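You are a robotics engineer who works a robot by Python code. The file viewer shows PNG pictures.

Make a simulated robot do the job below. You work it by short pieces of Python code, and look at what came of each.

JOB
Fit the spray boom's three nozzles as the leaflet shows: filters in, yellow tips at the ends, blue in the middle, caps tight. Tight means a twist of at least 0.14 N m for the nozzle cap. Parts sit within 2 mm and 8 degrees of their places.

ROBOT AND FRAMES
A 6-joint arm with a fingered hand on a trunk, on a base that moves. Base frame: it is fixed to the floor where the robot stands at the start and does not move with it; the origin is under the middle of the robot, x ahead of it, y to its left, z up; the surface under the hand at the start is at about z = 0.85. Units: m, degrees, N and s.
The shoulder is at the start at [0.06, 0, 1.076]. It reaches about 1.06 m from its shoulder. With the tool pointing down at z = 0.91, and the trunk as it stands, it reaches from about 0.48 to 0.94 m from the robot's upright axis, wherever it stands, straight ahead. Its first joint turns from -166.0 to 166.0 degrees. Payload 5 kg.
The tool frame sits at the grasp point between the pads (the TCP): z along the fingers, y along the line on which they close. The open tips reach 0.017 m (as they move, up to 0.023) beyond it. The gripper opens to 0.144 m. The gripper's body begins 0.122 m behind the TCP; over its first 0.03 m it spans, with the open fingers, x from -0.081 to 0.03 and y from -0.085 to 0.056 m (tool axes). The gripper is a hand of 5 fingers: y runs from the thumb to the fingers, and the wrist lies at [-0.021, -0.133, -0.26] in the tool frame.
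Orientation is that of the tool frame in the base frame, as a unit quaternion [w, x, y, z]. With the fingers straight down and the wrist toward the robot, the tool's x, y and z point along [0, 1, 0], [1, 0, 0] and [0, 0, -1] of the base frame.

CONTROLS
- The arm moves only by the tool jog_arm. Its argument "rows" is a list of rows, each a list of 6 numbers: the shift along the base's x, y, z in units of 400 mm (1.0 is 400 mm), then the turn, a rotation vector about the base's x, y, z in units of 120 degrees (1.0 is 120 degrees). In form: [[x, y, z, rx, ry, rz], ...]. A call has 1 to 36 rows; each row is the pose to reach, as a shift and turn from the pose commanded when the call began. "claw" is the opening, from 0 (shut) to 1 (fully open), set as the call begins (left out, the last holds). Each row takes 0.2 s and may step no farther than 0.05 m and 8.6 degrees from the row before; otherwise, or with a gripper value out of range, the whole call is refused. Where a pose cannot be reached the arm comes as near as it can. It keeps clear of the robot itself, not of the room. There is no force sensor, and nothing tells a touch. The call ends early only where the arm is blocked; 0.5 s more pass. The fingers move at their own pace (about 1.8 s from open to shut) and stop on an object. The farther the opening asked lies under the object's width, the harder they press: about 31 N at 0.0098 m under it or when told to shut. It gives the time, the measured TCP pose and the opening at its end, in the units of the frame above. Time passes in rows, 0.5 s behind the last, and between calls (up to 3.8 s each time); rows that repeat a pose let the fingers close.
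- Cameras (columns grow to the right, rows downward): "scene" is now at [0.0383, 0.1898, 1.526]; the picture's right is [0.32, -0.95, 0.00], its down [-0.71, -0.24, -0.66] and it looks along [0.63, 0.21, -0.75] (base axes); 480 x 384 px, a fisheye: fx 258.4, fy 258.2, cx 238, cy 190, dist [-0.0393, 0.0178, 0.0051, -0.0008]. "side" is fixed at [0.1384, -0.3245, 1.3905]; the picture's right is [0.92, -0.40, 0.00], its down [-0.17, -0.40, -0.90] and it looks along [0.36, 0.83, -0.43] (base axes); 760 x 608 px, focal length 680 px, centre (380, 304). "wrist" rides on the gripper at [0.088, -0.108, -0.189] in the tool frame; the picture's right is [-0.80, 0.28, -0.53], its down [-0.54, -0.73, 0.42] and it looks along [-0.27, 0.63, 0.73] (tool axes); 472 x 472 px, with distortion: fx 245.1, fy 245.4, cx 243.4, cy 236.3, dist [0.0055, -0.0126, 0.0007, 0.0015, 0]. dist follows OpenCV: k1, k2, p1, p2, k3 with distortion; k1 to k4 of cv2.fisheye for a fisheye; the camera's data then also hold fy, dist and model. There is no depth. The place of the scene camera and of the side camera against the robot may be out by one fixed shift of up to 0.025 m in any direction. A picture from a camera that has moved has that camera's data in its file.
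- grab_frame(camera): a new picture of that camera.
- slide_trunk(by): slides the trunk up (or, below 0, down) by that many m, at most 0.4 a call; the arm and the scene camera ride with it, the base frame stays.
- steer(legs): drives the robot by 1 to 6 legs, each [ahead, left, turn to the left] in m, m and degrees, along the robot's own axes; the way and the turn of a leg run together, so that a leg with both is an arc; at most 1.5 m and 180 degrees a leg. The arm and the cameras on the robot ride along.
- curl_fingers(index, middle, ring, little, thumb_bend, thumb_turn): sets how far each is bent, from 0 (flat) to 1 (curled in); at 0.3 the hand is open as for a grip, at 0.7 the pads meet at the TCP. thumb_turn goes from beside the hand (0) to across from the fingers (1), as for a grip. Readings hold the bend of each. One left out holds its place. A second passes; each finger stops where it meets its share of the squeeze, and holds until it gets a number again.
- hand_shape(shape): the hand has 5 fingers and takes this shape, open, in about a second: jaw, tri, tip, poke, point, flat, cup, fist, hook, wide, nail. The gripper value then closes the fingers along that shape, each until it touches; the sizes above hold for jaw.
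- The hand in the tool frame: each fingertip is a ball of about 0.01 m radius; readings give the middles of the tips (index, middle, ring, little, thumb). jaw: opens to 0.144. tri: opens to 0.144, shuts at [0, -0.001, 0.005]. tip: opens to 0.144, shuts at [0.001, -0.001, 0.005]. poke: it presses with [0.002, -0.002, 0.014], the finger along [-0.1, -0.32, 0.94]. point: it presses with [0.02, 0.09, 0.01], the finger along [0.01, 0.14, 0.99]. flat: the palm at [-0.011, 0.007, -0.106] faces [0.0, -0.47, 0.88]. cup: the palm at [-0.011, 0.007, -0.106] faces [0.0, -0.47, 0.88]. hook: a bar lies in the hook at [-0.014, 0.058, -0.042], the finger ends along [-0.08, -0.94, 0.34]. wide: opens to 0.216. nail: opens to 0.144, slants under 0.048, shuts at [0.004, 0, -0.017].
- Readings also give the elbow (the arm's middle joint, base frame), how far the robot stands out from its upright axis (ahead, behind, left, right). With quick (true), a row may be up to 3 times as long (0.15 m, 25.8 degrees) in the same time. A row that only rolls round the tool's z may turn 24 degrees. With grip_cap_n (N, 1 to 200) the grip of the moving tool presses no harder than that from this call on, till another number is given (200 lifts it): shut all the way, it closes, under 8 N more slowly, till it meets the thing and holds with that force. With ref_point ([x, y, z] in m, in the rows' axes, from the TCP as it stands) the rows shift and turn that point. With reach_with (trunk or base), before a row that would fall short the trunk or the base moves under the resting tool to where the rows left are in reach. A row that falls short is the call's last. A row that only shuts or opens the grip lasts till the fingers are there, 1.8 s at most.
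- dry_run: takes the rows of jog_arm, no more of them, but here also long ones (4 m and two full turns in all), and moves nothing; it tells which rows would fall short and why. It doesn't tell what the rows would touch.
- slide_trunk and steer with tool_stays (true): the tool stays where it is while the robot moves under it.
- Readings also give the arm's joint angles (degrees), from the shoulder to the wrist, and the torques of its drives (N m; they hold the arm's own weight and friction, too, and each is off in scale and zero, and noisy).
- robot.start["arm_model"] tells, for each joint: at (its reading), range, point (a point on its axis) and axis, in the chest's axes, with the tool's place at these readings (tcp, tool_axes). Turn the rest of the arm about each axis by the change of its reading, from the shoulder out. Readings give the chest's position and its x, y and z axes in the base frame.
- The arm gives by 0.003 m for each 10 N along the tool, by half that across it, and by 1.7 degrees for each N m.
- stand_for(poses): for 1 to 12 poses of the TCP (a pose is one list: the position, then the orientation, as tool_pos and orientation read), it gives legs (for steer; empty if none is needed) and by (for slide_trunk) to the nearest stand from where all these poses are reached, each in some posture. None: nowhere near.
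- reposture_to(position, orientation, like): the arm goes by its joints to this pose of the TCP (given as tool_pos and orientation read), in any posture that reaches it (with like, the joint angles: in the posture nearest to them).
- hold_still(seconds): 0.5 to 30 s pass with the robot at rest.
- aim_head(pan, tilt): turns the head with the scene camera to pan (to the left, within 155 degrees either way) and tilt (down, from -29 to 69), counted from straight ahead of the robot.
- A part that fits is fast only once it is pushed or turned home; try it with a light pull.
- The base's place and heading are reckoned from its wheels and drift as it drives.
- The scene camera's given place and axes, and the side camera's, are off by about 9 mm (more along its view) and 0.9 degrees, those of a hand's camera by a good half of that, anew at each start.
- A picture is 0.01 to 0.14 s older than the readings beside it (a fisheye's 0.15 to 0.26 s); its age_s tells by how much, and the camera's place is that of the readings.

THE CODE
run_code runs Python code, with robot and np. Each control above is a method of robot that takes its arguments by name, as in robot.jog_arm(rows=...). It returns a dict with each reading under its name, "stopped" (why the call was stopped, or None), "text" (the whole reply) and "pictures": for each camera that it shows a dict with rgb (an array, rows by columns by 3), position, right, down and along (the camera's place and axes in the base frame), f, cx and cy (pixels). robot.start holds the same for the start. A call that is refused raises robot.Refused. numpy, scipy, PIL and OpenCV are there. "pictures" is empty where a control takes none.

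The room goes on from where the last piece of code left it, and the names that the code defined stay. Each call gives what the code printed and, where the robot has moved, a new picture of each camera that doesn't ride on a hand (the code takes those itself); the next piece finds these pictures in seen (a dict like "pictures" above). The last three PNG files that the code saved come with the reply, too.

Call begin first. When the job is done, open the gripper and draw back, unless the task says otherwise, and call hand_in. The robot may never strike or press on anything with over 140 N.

Request:
begin()

```text
The code runs in /workdir/runs/start0.
clock: 0.0
tool_pos: [0.5243, -0.0139, 1.1768]
orientation: [0.001, 0.708, 0.706, 0.0]
grip_width: 0.1437
shape: jaw
bend: [0.3, 0.3, 0.3, 0.3, 0.3, 0.97]
fingertips: [[0.0087, 0.0806, 0.0054], [-0.0161, 0.0819, 0.0057], [-0.0389, 0.0829, -0.0002], [-0.0613, 0.0795, -0.0256], [-0.0001, -0.0836, 0.0024]]
joint angles: [6.1, -18.9, 0.0, 112.5, -10.7, 58.1, -23.5]
joint torques: [-0.65, -10.3, 0.72, -15.13, 0.11, -1.9, 0.09]
elbow: [-0.0195, 0.008, 1.4239]
trunk travel left (down, up): [-0.485, 0.105]
robot x, y, heading: [-0.0005, -0.0009, -0.1]
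stands out: [0.634, 0.319, 0.319, 0.319]
chest position: [0.0, -0.0002, 1.0761]
chest axes: [[1.0, 0.0, -0.0003], [0.0, 1.0, -0.0004], [0.0003, 0.0004, 1.0]]
head pan, tilt: [18.9, 48.6]
at 0 s; pictures: scene, side
```

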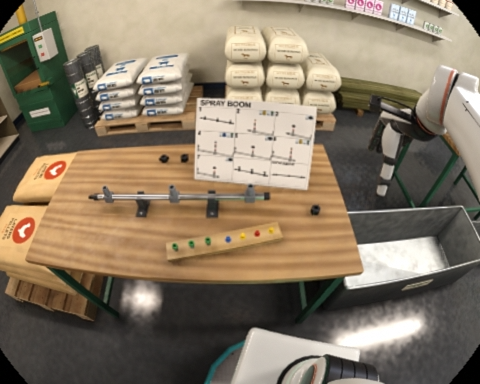

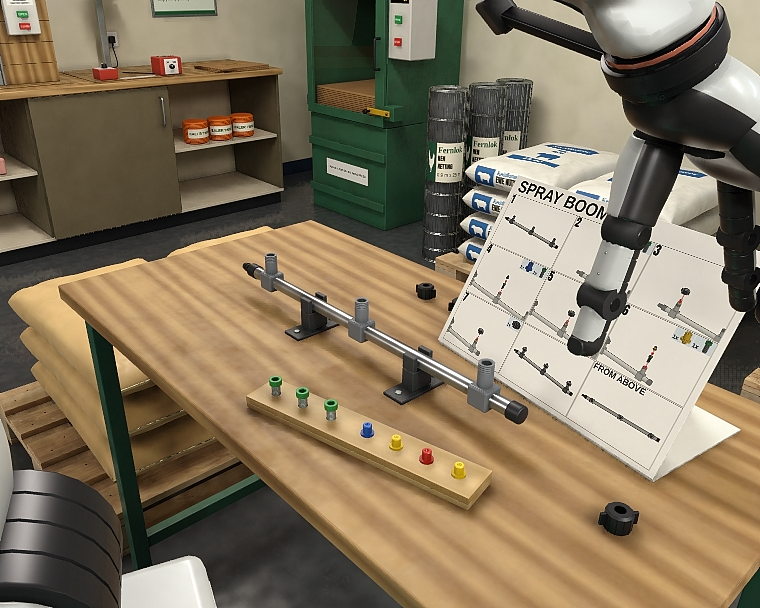

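```python
import numpy as np, cv2
from PIL import Image
print({k:(v if k!='pictures' else None) for k,v in robot.start.items() if k!='text'})
for c,p in robot.start['pictures'].items():
    print(c,{k:v for k,v in p.items() if k!='rgb'})
r=robot.grab_frame(camera='wrist')
print(r.keys())
p=r['pictures']['wrist']; print({k:v for k,v in p.items() if k!='rgb'})
Image.fromarray(p['rgb']).resize((944,944),Image.LANCZOS).save('w.png')
p=robot.start['pictures']['side']
Image.fromarray(p['rgb']).crop((420,160,760,500)).resize((1360,1360),Image.LANCZOS).save('s.png')
p=robot.start['pictures']['scene']
Image.fromarray(p['rgb']).crop((60,80,360,280)).resize((1500,1000),Image.LANCZOS).save('c.png')
```

```text
{'stopped': None, 'clock': 0.0, 'tool_pos': [0.5243, -0.0139, 1.1768], 'orientation': [0.001, 0.708, 0.706, 0.0], 'grip_width': 0.1437, 'shape': 'jaw', 'bend': [0.3, 0.3, 0.3, 0.3, 0.3, 0.97], 'fingertips': [[0.0087, 0.0806, 0.0054], [-0.0161, 0.0819, 0.0057], [-0.0389, 0.0829, -0.0002], [-0.0613, 0.0795, -0.0256], [-0.0001, -0.0836, 0.0024]], 'joint angles': [6.1, -18.9, 0.0, 112.5, -10.7, 58.1, -23.5], 'joint torques': [-0.65, -10.3, 0.72, -15.13, 0.11, -1.9, 0.09], 'elbow': [-0.0195, 0.008, 1.4239], 'trunk travel left (down, up)': [-0.485, 0.105], 'robot x, y, heading': [-0.0005, -0.0009, -0.1], 'stands out': [0.634, 0.319, 0.319, 0.319], 'chest position': [0.0, -0.0002, 1.0761], 'chest axes': [[1.0, 0.0, -0.0003], [0.0, 1.0, -0.0004], [0.0003, 0.0004, 1.0]], 'head pan, tilt': [18.9, 48.6], 'pictures': None, 'arm_model': {'at': [6.07, -18.95, 0.0, 112.47, -10.74, 58.1, -23.48], 'range': [[-164.0, 164.0], [-84.0, 118.0], [0.0, 0.0], [2.0, 147.0], [-164.0, 164.0], [-164.0, 164.0], [-172.0, 172.0]], 'point': [[0.0597, -0.0003, -0.1714], [0.0596, -0.0004, 0.0003], [0.0253, 0.0032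, 0.1006], [-0.0179, 0.0077, 0.3475], [0.1148, -0.0064, 0.3785], [0.3917, -0.0359, 0.3615], [0.4339, -0.0359, 0.3056]], 'axis': [[0.0003, 0.0004, -1.0], [0.1058, 0.9944, 0.0004], [0.0, 0.0, 0.0], [0.1058, 0.9944, 0.0004], [0.9925, -0.1056, -0.0612], [0.5766, 0.7943, -0.1914], [0.6021, 0.0003, -0.7984]], 'slides': [False, False, False, False, False, False, False], 'tcp': [0.5251, -0.0145, 0.1013], 'tool_axes': [[0.0, 1.0, 0.0003], [1.0, 0.0, 0.0003], [0.0003, 0.0003, -1.0]]}}
scene {'position': array([0.0383, 0.1898, 1.526 ]), 'right': array([ 3.235e-01, -9.462e-01,  2.000e-04]), 'down': array([-0.7097, -0.2428, -0.6613]), 'along': array([ 0.6258,  0.2137, -0.7501]), 'f': 258.4, 'cx': 238.0, 'cy': 190.0, 'fy': 258.2, 'dist': array([-0.0393,  0.0178,  0.0051, -0.0008]), 'model': 'fisheye', 'age_s': 0.23}
wrist {'position': array([0.418 , 0.0746, 1.3663]), 'right': array([ 0.2836, -0.7953,  0.5357]), 'down': array([-0.7262, -0.5429, -0.4216]), 'along': array([ 0.6263, -0.2695, -0.7315]), 'f': 245.1, 'cx': 243.4, 'cy': 236.3, 'fy': 245.4, 'dist': array([ 0.0055, -0.0126,  0.0007,  0.0015,  0.    ]), 'model': 'radial', 'age_s': 0.043}
side {'position': array([ 0.1384, -0.3245,  1.3905]), 'right': array([ 0.9162, -0.4007,  0.    ]), 'down': array([-0.174 , -0.3979, -0.9007]), 'along': array([ 0.3609,  0.8253, -0.4343]), 'f': 679.5, 'cx': 380.0, 'cy': 304.0, 'age_s': 0.038}
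dict_keys(['stopped', 'text', 'taken', 'pictures'])
{'position': array([0.418 , 0.0746, 1.3663]), 'right': array([ 0.2836, -0.7953,  0.5357]), 'down': array([-0.7262, -0.5429, -0.4216]), 'along': array([ 0.6263, -0.2695, -0.7315]), 'f': 245.1, 'cx': 243.4, 'cy': 236.3, 'fy': 245.4, 'dist': array([ 0.0055, -0.0126,  0.0007,  0.0015,  0.    ]), 'model': 'radial', 'age_s': 0.043}
at 0 s; pictures: w.png, s.png, c.png
```

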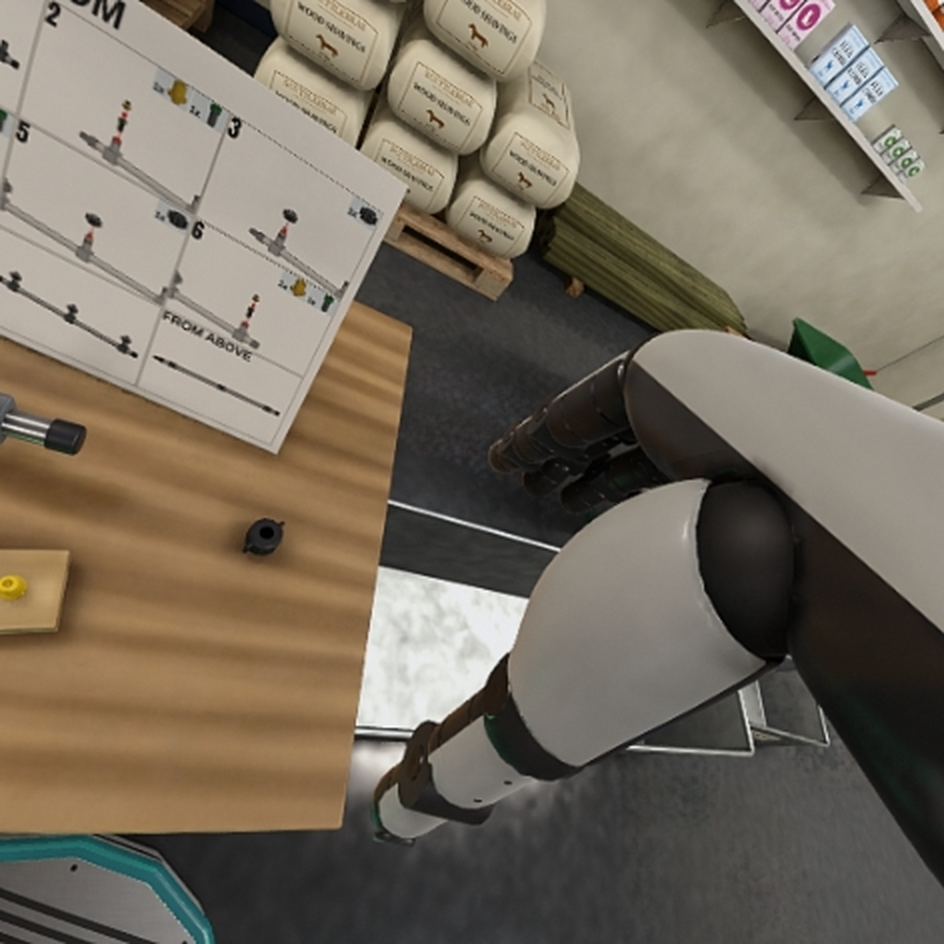

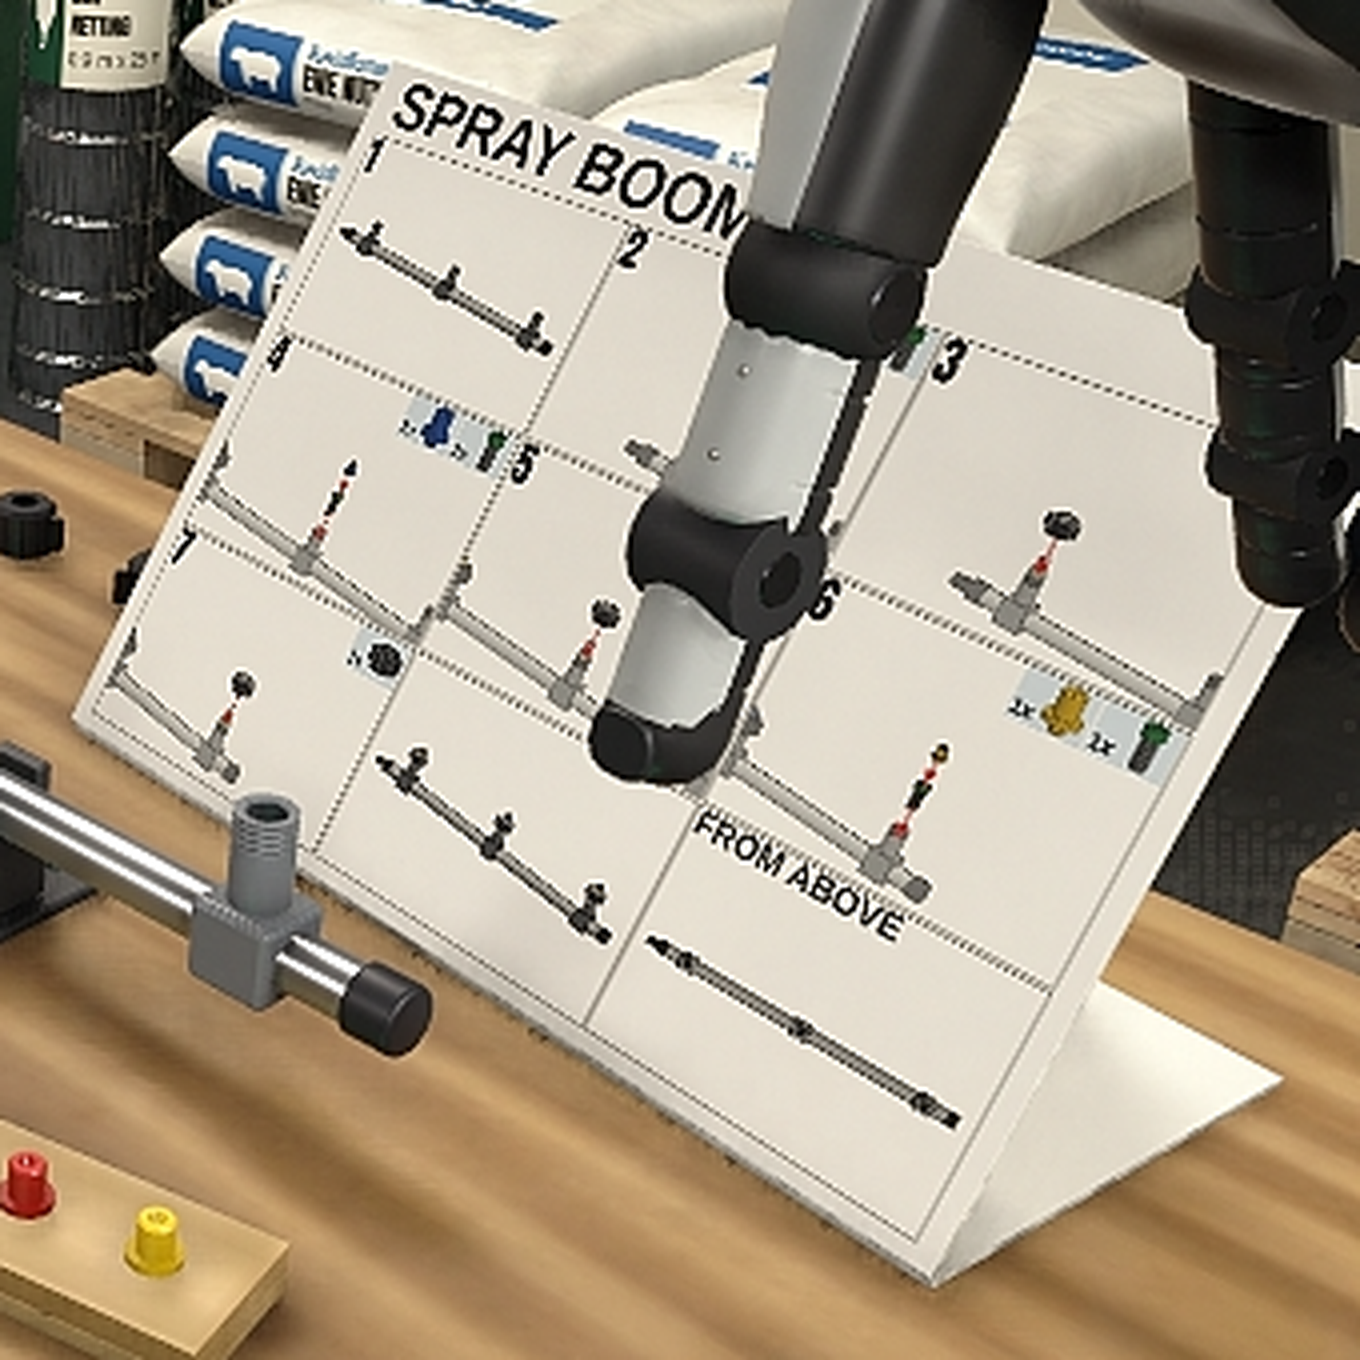

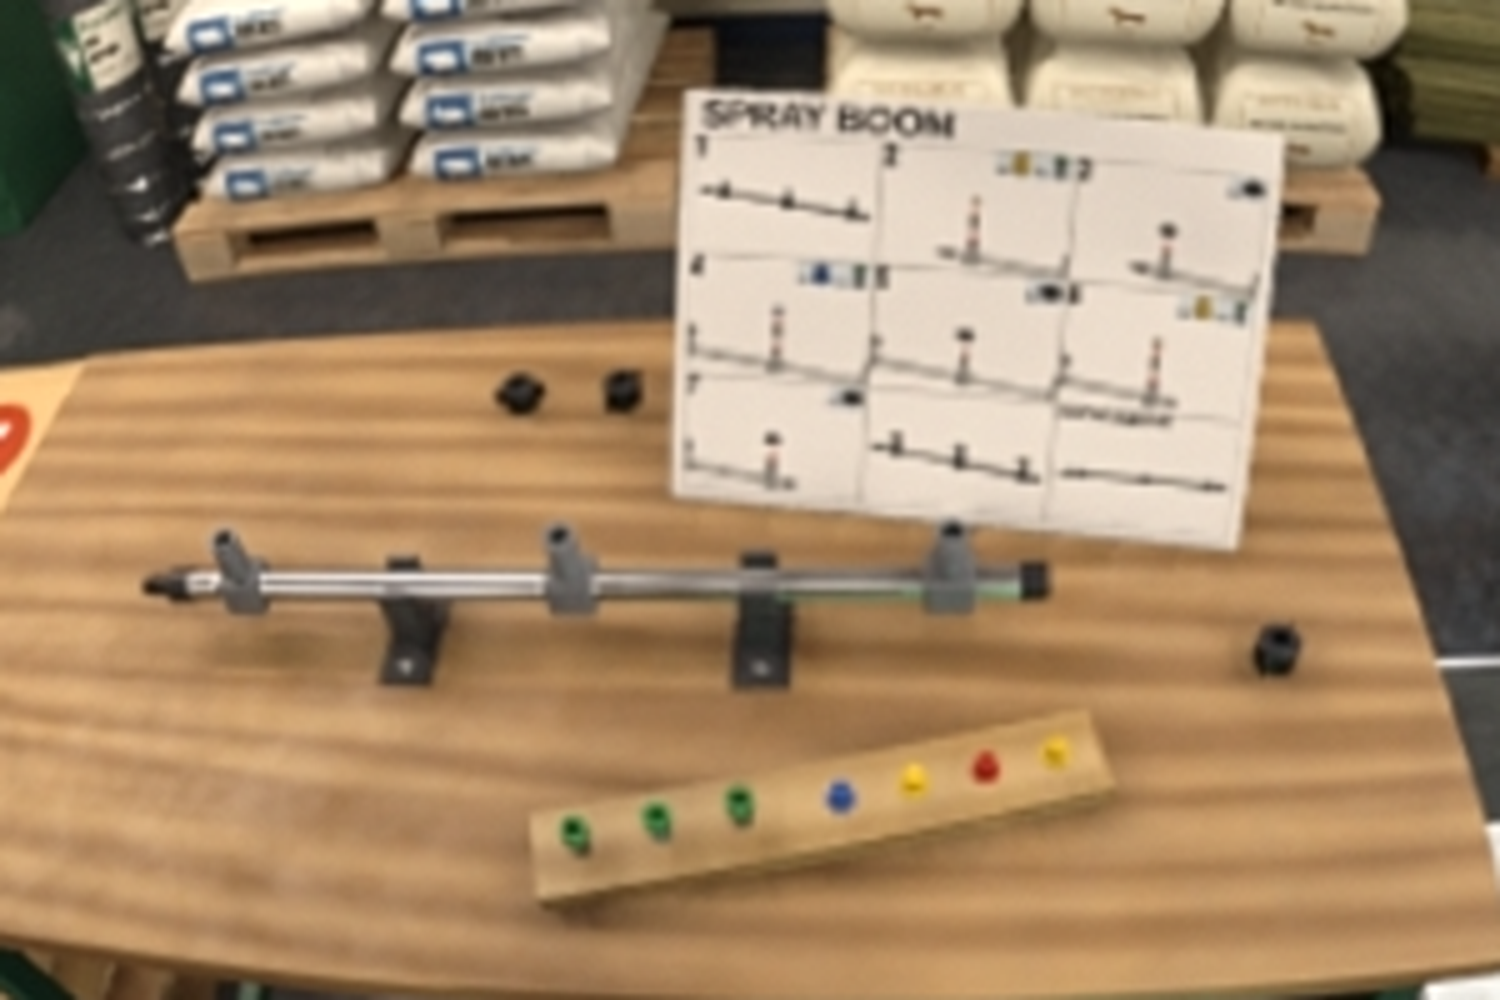

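```python
from scipy.spatial.transform import Rotation as Rot
from scipy.optimize import least_squares
np.set_printoptions(precision=4,suppress=True,linewidth=160)
def camR(p): return np.array([p['right'],p['down'],p['along']],float)
def Kmat(p): return np.array([[p['f'],0,p['cx']],[0,p.get('fy',p['f']),p['cy']],[0,0,1.]])
def ray(p,uv):
    uv=np.array(uv,float).reshape(1,1,2)
    if p.get('model')=='fisheye': n=cv2.fisheye.undistortPoints(uv,Kmat(p),np.array(p['dist'])).ravel()
    elif 'dist' in p: n=cv2.undistortPoints(uv,Kmat(p),np.array(p['dist'])).ravel()
    else: n=np.array([(uv[0,0,0]-p['cx'])/p['f'],(uv[0,0,1]-p['cy'])/p['f']])
    d=camR(p).T@np.array([n[0],n[1],1]); return np.array(p['position'],float),d/np.linalg.norm(d)
def proj(p,X):
    X=np.array(X,float); one=X.ndim==1
    Xc=(X.reshape(-1,3)-p['position'])@camR(p).T
    if p.get('model')=='fisheye': uv=cv2.fisheye.projectPoints(Xc.reshape(-1,1,3),np.zeros(3),np.zeros(3),Kmat(p),np.array(p['dist']))[0]
    else: uv=cv2.projectPoints(Xc.reshape(-1,1,3),np.zeros(3),np.zeros(3),Kmat(p),np.array(p.get('dist',np.zeros(5))))[0]
    uv=uv.reshape(-1,2); return uv[0] if one else uv
def onz(p,uv,z):
    o,d=ray(p,uv); return o+d*(z-o[2])/d[2]
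def tri(obs):
    A=np.zeros((3,3));b=np.zeros(3);rs=[]
    for p,uv in obs:
        o,d=ray(p,uv);M=np.eye(3)-np.outer(d,d);A+=M;b+=M@o;rs.append((o,M))
    X=np.linalg.solve(A,b); return X,[np.linalg.norm(M@(X-o)) for o,M in rs]
S0=robot.start['pictures']
sc=lambda x,y:(x/5+60-.4,y/5+80-.4)
pts={'N1':(sc(222,540),(271,256)),'N2':(sc(559,535),(361,299)),'N3':(sc(953,528),(486,362)),
'F1':(sc(573,829),(275,379)),'F2':(sc(655,815),(302,390)),'F3':(sc(739,799),(331,402)),
'B':(sc(841,790),(367,424)),'Y1':(sc(913,774),(396,437)),'R':(sc(986,760),(427,450)),'Y2':(sc(1056,745),(459,463)),
'C1':(sc(520,388),(426,286)),'C3':(sc(1279,638),(620,509)),'leafBR':(sc(1237,549),(653,481)),'leafBL':(sc(672,495),(438,340)),'leafTL':(sc(685,90),(518,176)),'tabFL':((26,256),(59,286)),'tabBL':((77,151),(312,220))}
for k,(a,b) in pts.items():
    X,e=tri([(S0['scene'],a),(S0['side'],b)]);print(k,X,np.array(e))
print(onz(S0['scene'],sc(622,388),0.87), onz(S0['scene'],(363,273),0.85),onz(S0['scene'],(323,144),0.85))
```

```text
N1 [0.4091 0.8083 0.9279] [0.0099 0.0099]
N2 [0.4892 0.5671 0.9317] [0.0081 0.0081]
N3 [0.5746 0.3309 0.928 ] [0.0045 0.0045]
F1 [0.3236 0.4827 0.8766] [0.007 0.007]
F2 [0.3501 0.4408 0.8762] [0.0069 0.0069]
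F3 [0.3774 0.3986 0.8754] [0.0065 0.0065]
B [0.4082 0.3465 0.8655] [0.006 0.006]
Y1 [0.4335 0.3099 0.8629] [0.0052 0.0052]
R [0.4574 0.2709 0.8627] [0.0053 0.0053]
Y2 [0.4809 0.2329 0.8632] [0.0052 0.0052]
C1 [0.6917 0.7374 0.8452] [0.0102 0.0102]
C3 [0.6195 0.1069 0.8482] [0.0033 0.0033]
leafBR [0.7116 0.1472 0.8261] [0.0026 0.0026]
leafBL [0.6306 0.5674 0.8279] [0.0071 0.0071]
leafTL [0.7935 0.6065 1.0848] [0.0062 0.0062]
tabFL [0.0455 1.0174 0.8522] [0.0049 0.0049]
tabBL [0.6337 1.2731 0.8179] [0.0151 0.0151]
[0.6791 0.6318 0.87  ] [ 0.4082 -0.0827  0.85  ] [0.98   0.1151 0.85  ]
at 0 s; pictures: none, as the robot has not moved
```

```python
def Rdown(yaw):
    # fingers straight down; yaw = azimuth of tool y (thumb -> fingers)
    return Rot.from_euler('z',yaw,degrees=True)*Rot.from_matrix(np.array([[0,1,0],[1,0,0],[0,0,-1.]]).T)
def q_of(R): x,y,z,w=R.as_quat(); return [w,x,y,z]
def R_of(q): return Rot.from_quat([q[1],q[2],q[3],q[0]])
P=[[0.409,0.808,0.95],[0.489,0.567,0.95],[0.575,0.331,0.95],[0.324,0.483,0.89],[0.481,0.233,0.885],[0.692,0.737,0.87],[0.62,0.107,0.87]]
r=robot.stand_for(poses=[list(p)+q_of(Rdown(25)) for p in P]); print(r['text'])
r=robot.stand_for(poses=[list(P[0])+q_of(Rdown(a)) for a in (-45,0,45,90)]+[list(P[2])+q_of(Rdown(a)) for a in (-45,0,45,90)]); print(r['text'])
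```

```text
legs: [[-0.075, 0.3, 0.0]]
by: -0.1
legs: [[0.075, 0.3, 0.0]]
by: 0.1
at 0 s; pictures: scene, side
```

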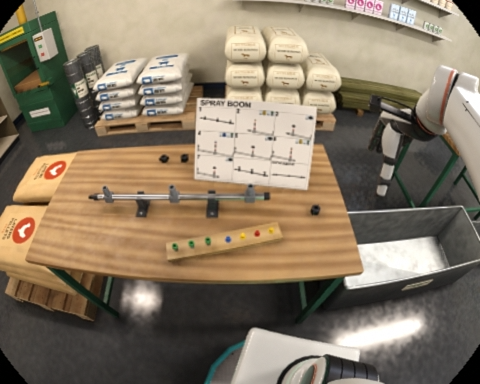

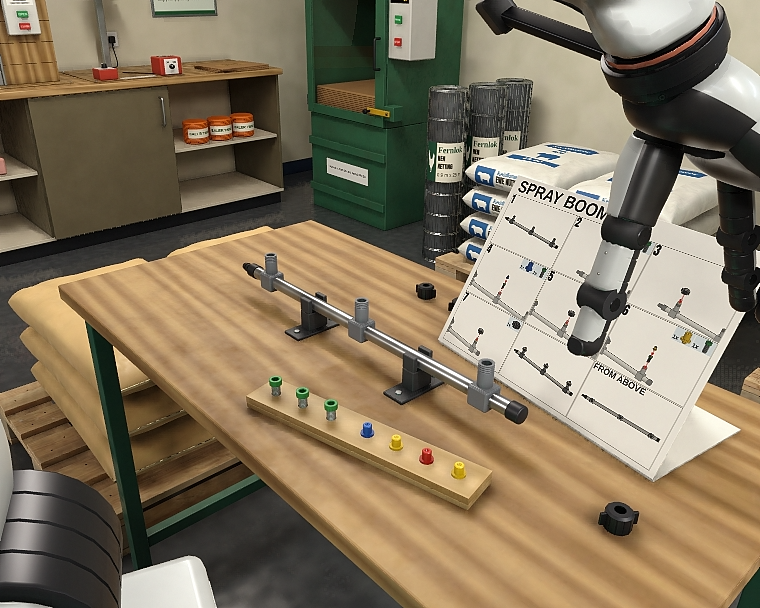

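```python
AM=robot.start['arm_model']
JI=[0,1,3,4,5,6]
def fk(q):
    # q: 7 joint readings -> tcp, R in chest axes, also the joint points
    Rm=np.eye(3);t=np.zeros(3);pts=[]
    for i in JI:
        a=np.array(AM['axis'][i]);a=a/np.linalg.norm(a);p=np.array(AM['point'][i])
        pts.append(Rm@p+t)
        Ri=Rot.from_rotvec(a*np.radians(q[i]-AM['at'][i])).as_matrix()
        t=t+Rm@(p-Ri@p);Rm=Rm@Ri
    return Rm@np.array(AM['tcp'])+t,Rm@np.array(AM['tool_axes']).T,np.array(pts)
lo=np.array([AM['range'][i][0] for i in JI]);hi=np.array([AM['range'][i][1] for i in JI])
def ik(p,R,base,q0):
    # base: x,y,heading,chest z
    Rb=Rot.from_euler('z',base[2],degrees=True).as_matrix()
    pc=Rb.T@(np.array(p)-np.array([base[0],base[1],base[3]]));Rc=Rb.T@R.as_matrix()
    def f(x):
        q=np.zeros(7);q[JI]=x;pp,RR,_=fk(q)
        return np.r_[pp-pc,0.3*Rot.from_matrix(RR@Rc.T).as_rotvec()]
    s=least_squares(f,np.clip(np.array(q0)[JI],lo+.01,hi-.01),bounds=(lo,hi),max_nfev=60)
    q=np.zeros(7);q[JI]=s.x;return q,np.linalg.norm(s.fun)
q0=np.array(robot.start['joint angles'])
names=['N1','N2','N3','F1','Y2','C1','C3']
for base in [(-0.125,0.33,19,1.076),(-0.125,0.33,19,1.16)]:
  print(base)
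  for n,p in zip(names,P):
    az=np.degrees(np.arctan2(p[1]-base[1],p[0]-base[0]));rad=np.hypot(p[1]-base[1],p[0]-base[0])
    qa,e=ik(p,Rdown(az),base,q0);out=[]
    for sg in (-1,1):
        q=qa;last=None
        for d in range(0,181,10):
            q,e=ik(p,Rdown(az+sg*d),base,q)
            if e>1e-3:break
            last=az+sg*d
        out.append(last)
    print(n,round(az),round(rad,2),out,qa.round())
```

```text
(-0.125, 0.33, 19, 1.076)
N1 42 0.72 [np.float64(-88.16728726115193), np.float64(151.83271273884807)] [-23.  20.   0. 102.  -7.  24.  -6.]
N2 21 0.66 [np.float64(-148.8937365722498), np.float64(141.1062634277502)] [  0.  11.   0. 114.  -1.  21. -11.]
N3 0 0.7 [np.float64(-139.91814894209085), np.float64(110.08185105790916)] [ 23.  18.   0. 105.   2.  23. -17.]
F1 19 0.47 [None, None] [  4.  -9.   0. 147.  24.   7. -31.]
Y2 -9 0.61 [np.float64(-189.0939643824927), np.float64(100.90603561750733)] [ 35.  13.   0. 123.  26.  10. -36.]
C1 26 0.91 [np.float64(-23.519165978606107), np.float64(56.48083402139389)] [ -6.  58.   0.  52.  -9.  39. -12.]
C3 -17 0.78 [np.float64(-126.66395924060171), np.float64(63.33604075939829)] [ 41.  37.   0.  89.   5.  21. -19.]
(-0.125, 0.33, 19, 1.16)
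N1 42 0.72 [np.float64(-98.16728726115193), np.float64(161.83271273884807)] [-23.  27.   0. 105.  -4.  13.  -2.]
N2 21 0.66 [np.float64(-158.8937365722498), np.float64(141.1062634277502)] [  0.  19.   0. 117.  10.   8. -15.]
N3 0 0.7 [np.float64(-159.91814894209085), np.float64(110.08185105790916)] [ 23.  25.   0. 108.  13.  12. -22.]
F1 19 0.47 [None, None] [  5.   7.   0. 147. -12. -12.  15.]
Y2 -9 0.61 [np.float64(-109.09396438249267), np.float64(170.9060356175073)] [ 35.  23.   0. 124. -42.  -7.  40.]
C1 26 0.91 [np.float64(-23.519165978606107), np.float64(56.48083402139389)] [ -6.  64.   0.  52.  -6.  31. -10.]
C3 -17 0.78 [np.float64(-126.66395924060171), np.float64(63.33604075939829)] [ 41.  44.   0.  89.  16.  11. -26.]
at 0 s; pictures: none, as the robot has not moved
```

```python
for base in [(-0.135,0.33,19,0.976),(-0.135,0.33,19,0.92)]:
  print(base)
  for n,p in zip(names,P):
    az=np.degrees(np.arctan2(p[1]-base[1],p[0]-base[0]));rad=np.hypot(p[1]-base[1],p[0]-base[0])
    qa,e=ik(p,Rdown(az),base,q0);out=[]
    for sg in (-1,1):
        q=qa;last=None
        for d in range(0,181,10):
            q,e=ik(p,Rdown(az+sg*d),base,q)
            if e>1e-3:break
            last=round(az+sg*d)
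        out.append(last)
    print(n,round(az),round(rad,2),out,qa.round())
base=(-0.135,0.33,19,0.976)
for pi in (0,2):
  q=q0
  for a in range(-100,130,20):
    q,e=ik(P[pi],Rdown(a),base,q);print(a,q.round(),round(e,4),fk(q)[2][[2,4]].round(2).tolist())
```

```text
(-0.135, 0.33, 19, 0.976)
N1 41 0.72 [-69, 141] [-22.  16.   0.  93. -10.  40. -10.]
N2 21 0.67 [-109, 131] [  0.   6.   0. 105.  -7.  37. -13.]
N3 0 0.71 [-120, 100] [ 23.  14.   0.  96.  -5.  39. -18.]
F1 18 0.48 [-162, 128] [  5. -20.   0. 140.  -0.  27. -16.]
Y2 -9 0.62 [-189, 101] [ 34.   5.   0. 116.   4.  26. -21.]
C1 26 0.92 [-14, 46] [ -6.  57.   0.  40. -14.  54. -16.]
C3 -16 0.79 [-116, 54] [ 41.  31.   0.  83.  -2.  34. -19.]
(-0.135, 0.33, 19, 0.92)
N1 41 0.72 [-59, 131] [-22.  14.   0.  87. -13.  48. -12.]
N2 21 0.67 [-99, 131] [  0.   5.   0.  99. -10.  46. -15.]
N3 0 0.71 [-110, 90] [ 23.  12.   0.  90.  -8.  48. -19.]
F1 18 0.48 [-162, 128] [  5. -24.   0. 134.  -5.  37. -17.]
Y2 -9 0.62 [-159, 101] [ 34.   1.   0. 112.  -1.  35. -21.]
C1 26 0.92 [-4, 36] [ -6.  58.   0.  29. -17.  65. -19.]
C3 -16 0.79 [-106, 54] [ 41.  29.   0.  78.  -6.  42. -19.]
-100 [-32.  55.   0.  33. -95. 164.  70.] 0.04 [[0.32, 0.16, 0.17], [0.67, 0.38, 0.23]]
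-80 [ -34.   58.    0.   26. -105.  164.   49.] 0.0075 [[0.33, 0.18, 0.15], [0.66, 0.41, 0.23]]
-60 [-35.  46.   0.  48. -79. 127.  67.] 0.0 [[0.29, 0.16, 0.22], [0.62, 0.4, 0.23]]
-40 [-36.  35.   0.  65. -69. 102.  68.] 0.0 [[0.25, 0.14, 0.27], [0.58, 0.38, 0.23]]
-20 [-35.  27.   0.  78. -62.  81.  63.] 0.0 [[0.22, 0.11, 0.3], [0.55, 0.34, 0.23]]
0 [-32.  20.   0.  87. -53.  62.  51.] 0.0 [[0.19, 0.08, 0.32], [0.54, 0.3, 0.23]]
20 [-28.  17.   0.  92. -37.  47.  29.] 0.0 [[0.18, 0.06, 0.33], [0.54, 0.25, 0.23]]
40 [-23.  16.   0.  93. -12.  40.  -7.] 0.0 [[0.18, 0.05, 0.33], [0.55, 0.21, 0.23]]
60 [-18.  18.   0.  90.  10.  46. -48.] 0.0 [[0.2, 0.05, 0.32], [0.58, 0.17, 0.23]]
80 [-15.  24.   0.  82.  17.  61. -78.] 0.0 [[0.23, 0.04, 0.31], [0.62, 0.15, 0.23]]
100 [ -13.   31.    0.   71.   15.   79. -102.] 0.0 [[0.27, 0.05, 0.28], [0.67, 0.14, 0.23]]
120 [ -13.   41.    0.   56.    6.  101. -124.] 0.0 [[0.31, 0.06, 0.24], [0.72, 0.15, 0.23]]
-100 [  9.  39.   0.  58. -74. 118.  71.] 0.0 [[0.31, -0.04, 0.25], [0.72, -0.1, 0.23]]
-80 [  9.  30.   0.  73. -67.  96.  69.] 0.0 [[0.27, -0.03, 0.29], [0.67, -0.1, 0.23]]
-60 [ 10.  22.   0.  84. -60.  76.  62.] 0.0 [[0.23, -0.03, 0.31], [0.63, -0.1, 0.23]]
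-40 [ 14.  17.   0.  92. -50.  57.  48.] 0.0 [[0.19, -0.03, 0.33], [0.58, -0.13, 0.23]]
-20 [ 18.  14.   0.  96. -32.  43.  23.] 0.0 [[0.17, -0.04, 0.33], [0.55, -0.16, 0.23]]
0 [ 23.  14.   0.  96.  -5.  39. -17.] 0.0 [[0.17, -0.05, 0.33], [0.54, -0.21, 0.23]]
20 [ 28.  17.   0.  92.  14.  48. -57.] 0.0 [[0.18, -0.07, 0.33], [0.54, -0.25, 0.23]]
40 [ 31.  23.   0.  83.  18.  64. -85.] 0.0 [[0.21, -0.09, 0.31], [0.55, -0.3, 0.23]]
60 [  32.   31.    0.   72.   14.   83. -108.] 0.0 [[0.24, -0.11, 0.29], [0.59, -0.33, 0.23]]
80 [  32.   40.    0.   57.    4.  104. -130.] 0.0 [[0.28, -0.14, 0.25], [0.63, -0.36, 0.23]]
100 [  31.   52.    0.   37.  -12.  131. -155.] 0.0 [[0.32, -0.16, 0.19], [0.67, -0.37, 0.23]]
120 [  28.   52.    0.   37.  -22.  137. -172.] 0.0359 [[0.33, -0.14, 0.19], [0.69, -0.33, 0.23]]
at 0 s; pictures: none, as the robot has not moved
```

```python
ims=[]
for pan in (90,150):
    robot.aim_head(pan=pan,tilt=55)
    ims.append(robot.grab_frame(camera='scene')['pictures']['scene']['rgb'])
Image.fromarray(np.hstack(ims)).save('a.png')
r=robot.aim_head(pan=0,tilt=45)
print(r['text'])
```

```text
clock: 6.3
tool_pos: [0.5243, -0.0139, 1.1768]
orientation: [0.001, 0.708, 0.706, 0.0]
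grip_width: 0.1437
shape: jaw
bend: [0.3, 0.3, 0.3, 0.3, 0.3, 0.97]
fingertips: [[0.0087, 0.0806, 0.0054], [-0.0161, 0.0819, 0.0057], [-0.0389, 0.0829, -0.0002], [-0.0613, 0.0795, -0.0256], [-0.0001, -0.0836, 0.0024]]
joint angles: [6.1, -18.9, 0.0, 112.5, -10.7, 58.1, -23.5]
joint torques: [-0.89, -10.09, 0.45, -15.32, 0.16, -1.88, 0.03]
elbow: [-0.0158, 0.0101, 1.4213]
trunk travel left (down, up): [-0.485, 0.105]
robot x, y, heading: [-0.0005, -0.0009, -0.1]
stands out: [0.634, 0.319, 0.319, 0.319]
chest position: [0.0, -0.0002, 1.0761]
chest axes: [[1.0, 0.0, -0.0003], [0.0, 1.0, -0.0004], [0.0003, 0.0004, 1.0]]
head pan, tilt: [0.0, 44.9]
at 6 s; pictures: scene, side, a.png
```

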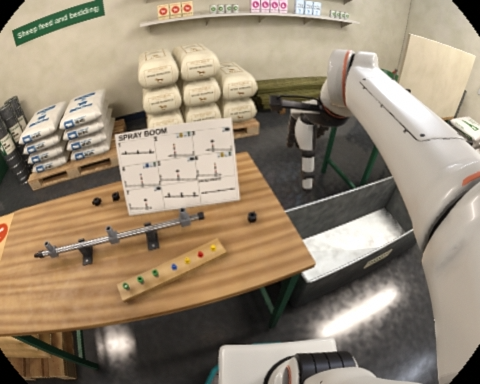

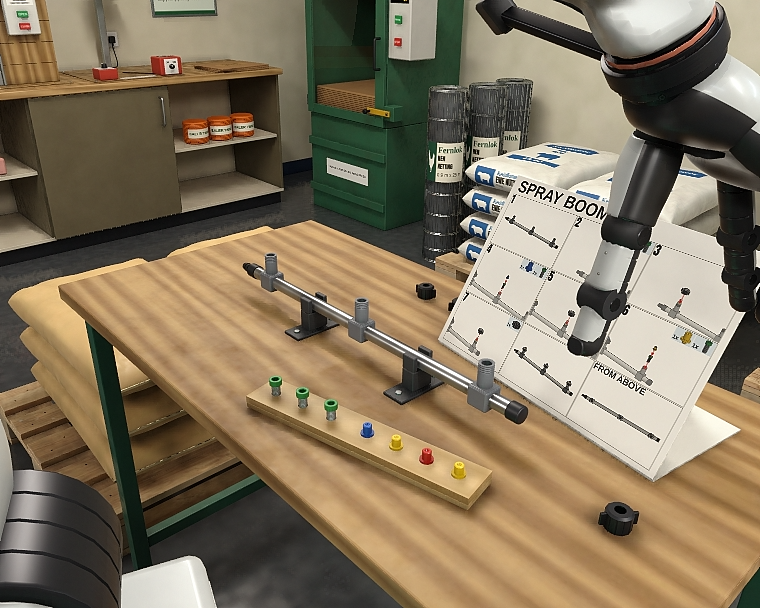

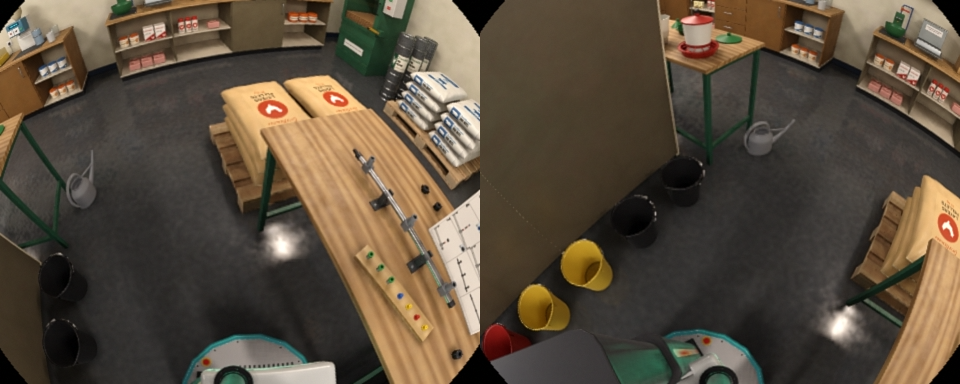

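```python
r=robot.steer(legs=[[-0.03,0,0],[0,0,19],[0.008,0.346,0]])
print(r['text'])
r=robot.aim_head(pan=0,tilt=48)
```

```text
clock: 10.1
tool_pos: [0.3696, 0.4856, 1.1766]
orientation: [0.0, 0.583, 0.812, -0.001]
grip_width: 0.1438
shape: jaw
bend: [0.3, 0.3, 0.3, 0.3, 0.3, 0.97]
fingertips: [[0.0087, 0.0806, 0.0054], [-0.0161, 0.0819, 0.0057], [-0.0389, 0.0829, -0.0002], [-0.0613, 0.0795, -0.0256], [-0.0001, -0.0836, 0.0024]]
joint angles: [6.1, -19.0, 0.0, 112.5, -10.9, 58.1, -23.4]
joint torques: [-0.96, -10.59, 0.26, -15.21, 0.28, -1.94, 0.01]
elbow: [-0.1504, 0.3318, 1.4239]
trunk travel left (down, up): [-0.485, 0.105]
robot x, y, heading: [-0.132, 0.3328, 18.5]
stands out: [0.634, 0.319, 0.319, 0.319]
chest position: [-0.1334, 0.3307, 1.0754]
chest axes: [[0.9475, 0.3198, -0.0003], [-0.3198, 0.9475, 0.0001], [0.0003, 0.0, 1.0]]
head pan, tilt: [-0.1, 44.9]
at 11 s; pictures: scene, side
```

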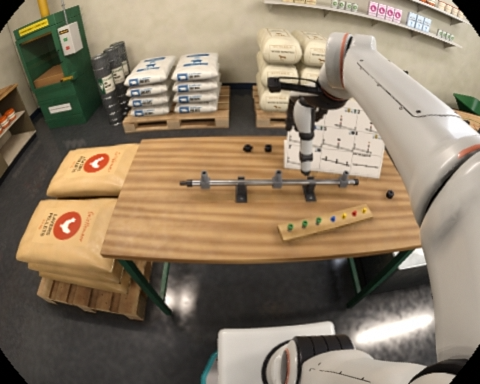

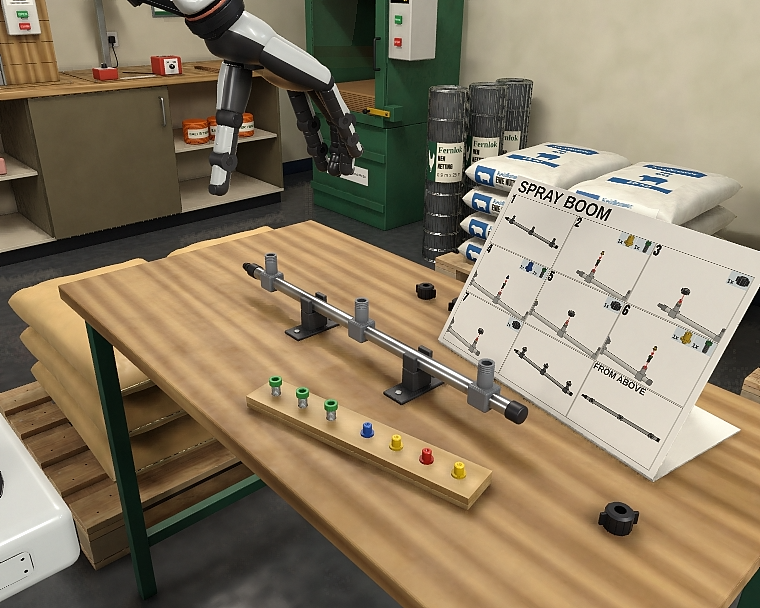

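```python
r=robot.slide_trunk(by=-0.085,tool_stays=True); print(r['stopped'],r['tool_pos'],r['orientation'],r['joint angles'])
class St: pass
st=St(); st.last=r
def sync(r=None):
    r=r or st.last
    st.p=np.array(r['tool_pos'],float); st.R=R_of(r['orientation'])
sync(r)
def rows_to(ways,step=0.035,ang=6.0,p0=None,R0=None):
    p0=st.p if p0 is None else p0; R0=st.R if R0 is None else R0
    out=[];pa,Ra=p0,R0
    for pb,Rb in ways:
        pb=np.array(pb,float); rv=(Rb*Ra.inv()).as_rotvec()
        n=max(1,int(np.ceil(max(np.linalg.norm(pb-pa)/step,np.degrees(np.linalg.norm(rv))/ang)-1e-9)))
        for i in range(1,n+1):
            out.append((pa+(pb-pa)*i/n,Rot.from_rotvec(rv*i/n)*Ra))
        pa,Ra=pb,Rb
    return out
def enc(poses):
    return [[float(v) for v in np.r_[(p-st.p)/0.4,np.degrees((R*st.R.inv()).as_rotvec())/120]] for p,R in poses]
def run(poses,claw=None,verbose=True,**kw):
    i=0
    while i<len(poses):
        ch=[]
        for ps in poses[i:i+36]:
            if ch and np.degrees((ps[1]*st.R.inv()).magnitude())>115: break
            if ch and np.abs(ps[0]-st.p).max()>0.39: break
            ch.append(ps)
        a=dict(rows=enc(ch),**kw)
        if claw is not None: a['claw']=float(claw)
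        r=robot.jog_arm(**a); st.last=r; i+=len(ch)
        st.p,st.R=ch[-1][0].copy(),ch[-1][1]
        ep=np.array(r['tool_pos'])-st.p; er=np.degrees((R_of(r['orientation'])*st.R.inv()).as_rotvec())
        if r['stopped'] or np.linalg.norm(ep)>0.012 or np.linalg.norm(er)>4:
            print('!! STOP',r['stopped'],ep,er); print(r['text'][:600]); sync(r); raise RuntimeError('stopped')
    if verbose: print('at',np.array(r['tool_pos']),'err mm',(ep*1000).round(1),'deg',er.round(2),'w',r['grip_width'],'q',r['joint angles'])
    return r
def move(p=None,R=None,claw=None,step=0.035,ang=6.0,hold=0,**kw):
    p=st.p if p is None else np.array(p,float); R=st.R if R is None else R
    ps=rows_to([(p,R)],step,ang); ps+= [ps[-1]]*hold
    return run(ps,claw,**kw)
def dry(ways):
    ps=rows_to(ways,0.1,20)
    return robot.dry_run(rows=enc(ps))['text']
LOG={}
def snap(name=None,cam='wrist'):
    p=dict(robot.grab_frame(camera=cam)['pictures'][cam]); p['tool_pos']=np.array(st.last['tool_pos']);p['tool_R']=R_of(st.last['orientation']);p['cmd']=(st.p.copy(),st.R);p['q']=st.last['joint angles'];p['tips']=np.array(st.last['fingertips']);p['cam']=cam
    if name: LOG[name]=p
    return p
def show(p,fn='w.png',box=None,s=2):
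    im=Image.fromarray(p['rgb'] if isinstance(p,dict) else p)
    if box is not None: im=im.crop(tuple(int(b) for b in box))
    im=im.resize((int(im.width*s),int(im.height*s)),Image.BICUBIC)
    if fn: im.save(fn)
    return im
print(dry([([0.55,0.25,1.1],Rdown(15))]))
move([0.55,0.25,1.1],Rdown(15),hold=1)
show(snap('l1'),s=3)
```

```text
None [0.3689, 0.4862, 1.178] [0.0, 0.583, 0.812, -0.001] [6.2, -17.1, 0.0, 98.9, -15.9, 72.2, -27.0]
every row is in reach
fingertips at the last pose, as now bent (base frame): [[0.626, 0.28, 1.094], [0.633, 0.256, 1.093], [0.64, 0.234, 1.099], [0.643, 0.212, 1.125], [0.47, 0.229, 1.096]]
at [0.549  0.2493 1.101 ] err mm [-1.  -0.7  1. ] deg [-0.12 -0.34 -0.05] w 0.1438 q [36.0, 12.2, 0.0, 78.8, 3.5, 68.4, -57.8]
at 16 s; pictures: scene, side, w.png
```

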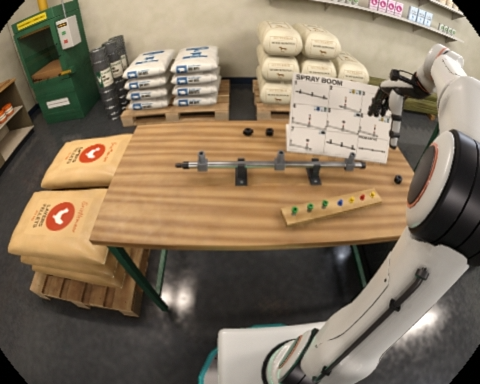

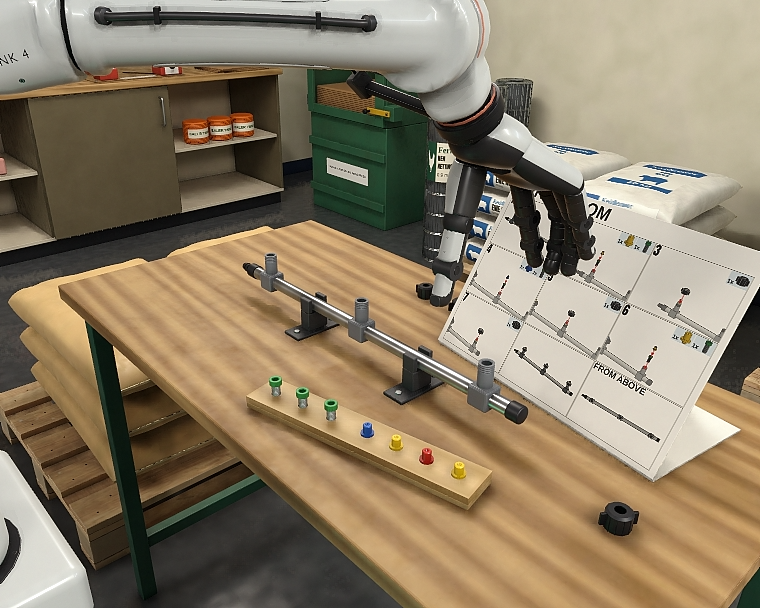

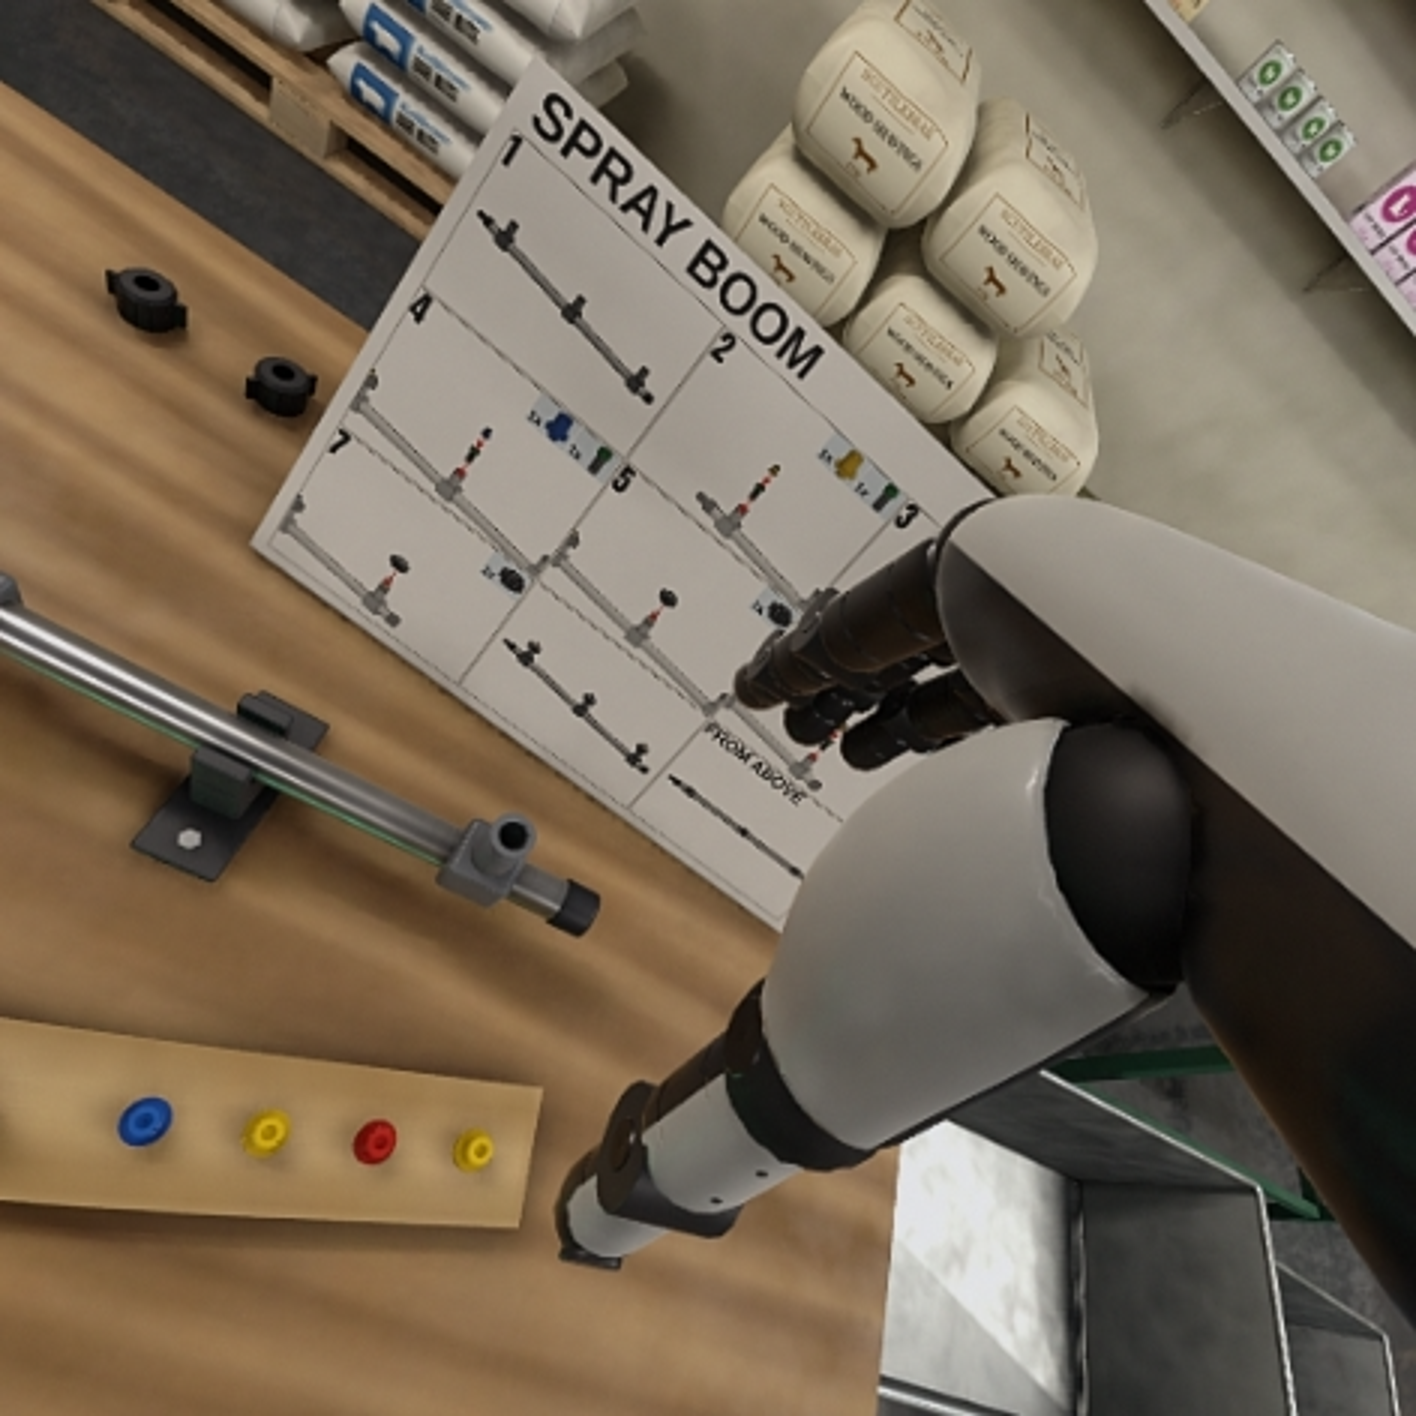

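```python
def tilt(R,rx=0,ry=0):  # about tool axes
    return R*Rot.from_rotvec(np.radians([rx,ry,0]))
views={'v1':([0.47,0.27,1.03],Rdown(0)),'v2':([0.42,0.36,1.02],Rdown(40)),'v3':([0.36,0.46,1.02],Rdown(75)),'v4':([0.47,0.54,1.03],Rdown(20))}
ims=[]
for k,(p,R) in views.items():
    move(p,R,hold=2); ims.append(show(snap(k),None,s=1.6)); snap(k+'s','side')
Image.fromarray(np.vstack([np.hstack(ims[:2]),np.hstack(ims[2:])])).save('w.png')
```

```text
at [0.4688 0.2679 1.0294] err mm [-1.2 -2.1 -0.6] deg [0.08 0.08 0.32] w 0.1438 q [32.9, -3.5, 0.0, 107.0, 0.8, 48.0, -34.3]
at [0.4195 0.3616 1.0196] err mm [-0.5  1.6 -0.4] deg [-0.2  -0.16  0.2 ] w 0.1438 q [31.3, -4.8, 0.0, 109.7, 17.3, 65.5, -85.9]
at [0.3603 0.4593 1.0225] err mm [ 0.3 -0.7  2.5] deg [ 0.08 -0.24  0.18] w 0.1438 q [22.3, -3.7, 0.0, 108.3, 14.1, 84.8, -114.8]
at [0.4694 0.5392 1.0288] err mm [-0.6 -0.8 -1.2] deg [ 0.28 -0.2  -0.05] w 0.1438 q [3.0, -0.6, 0.0, 104.2, -7.5, 45.6, -18.6]
at 25 s; pictures: scene, side, w.png
```

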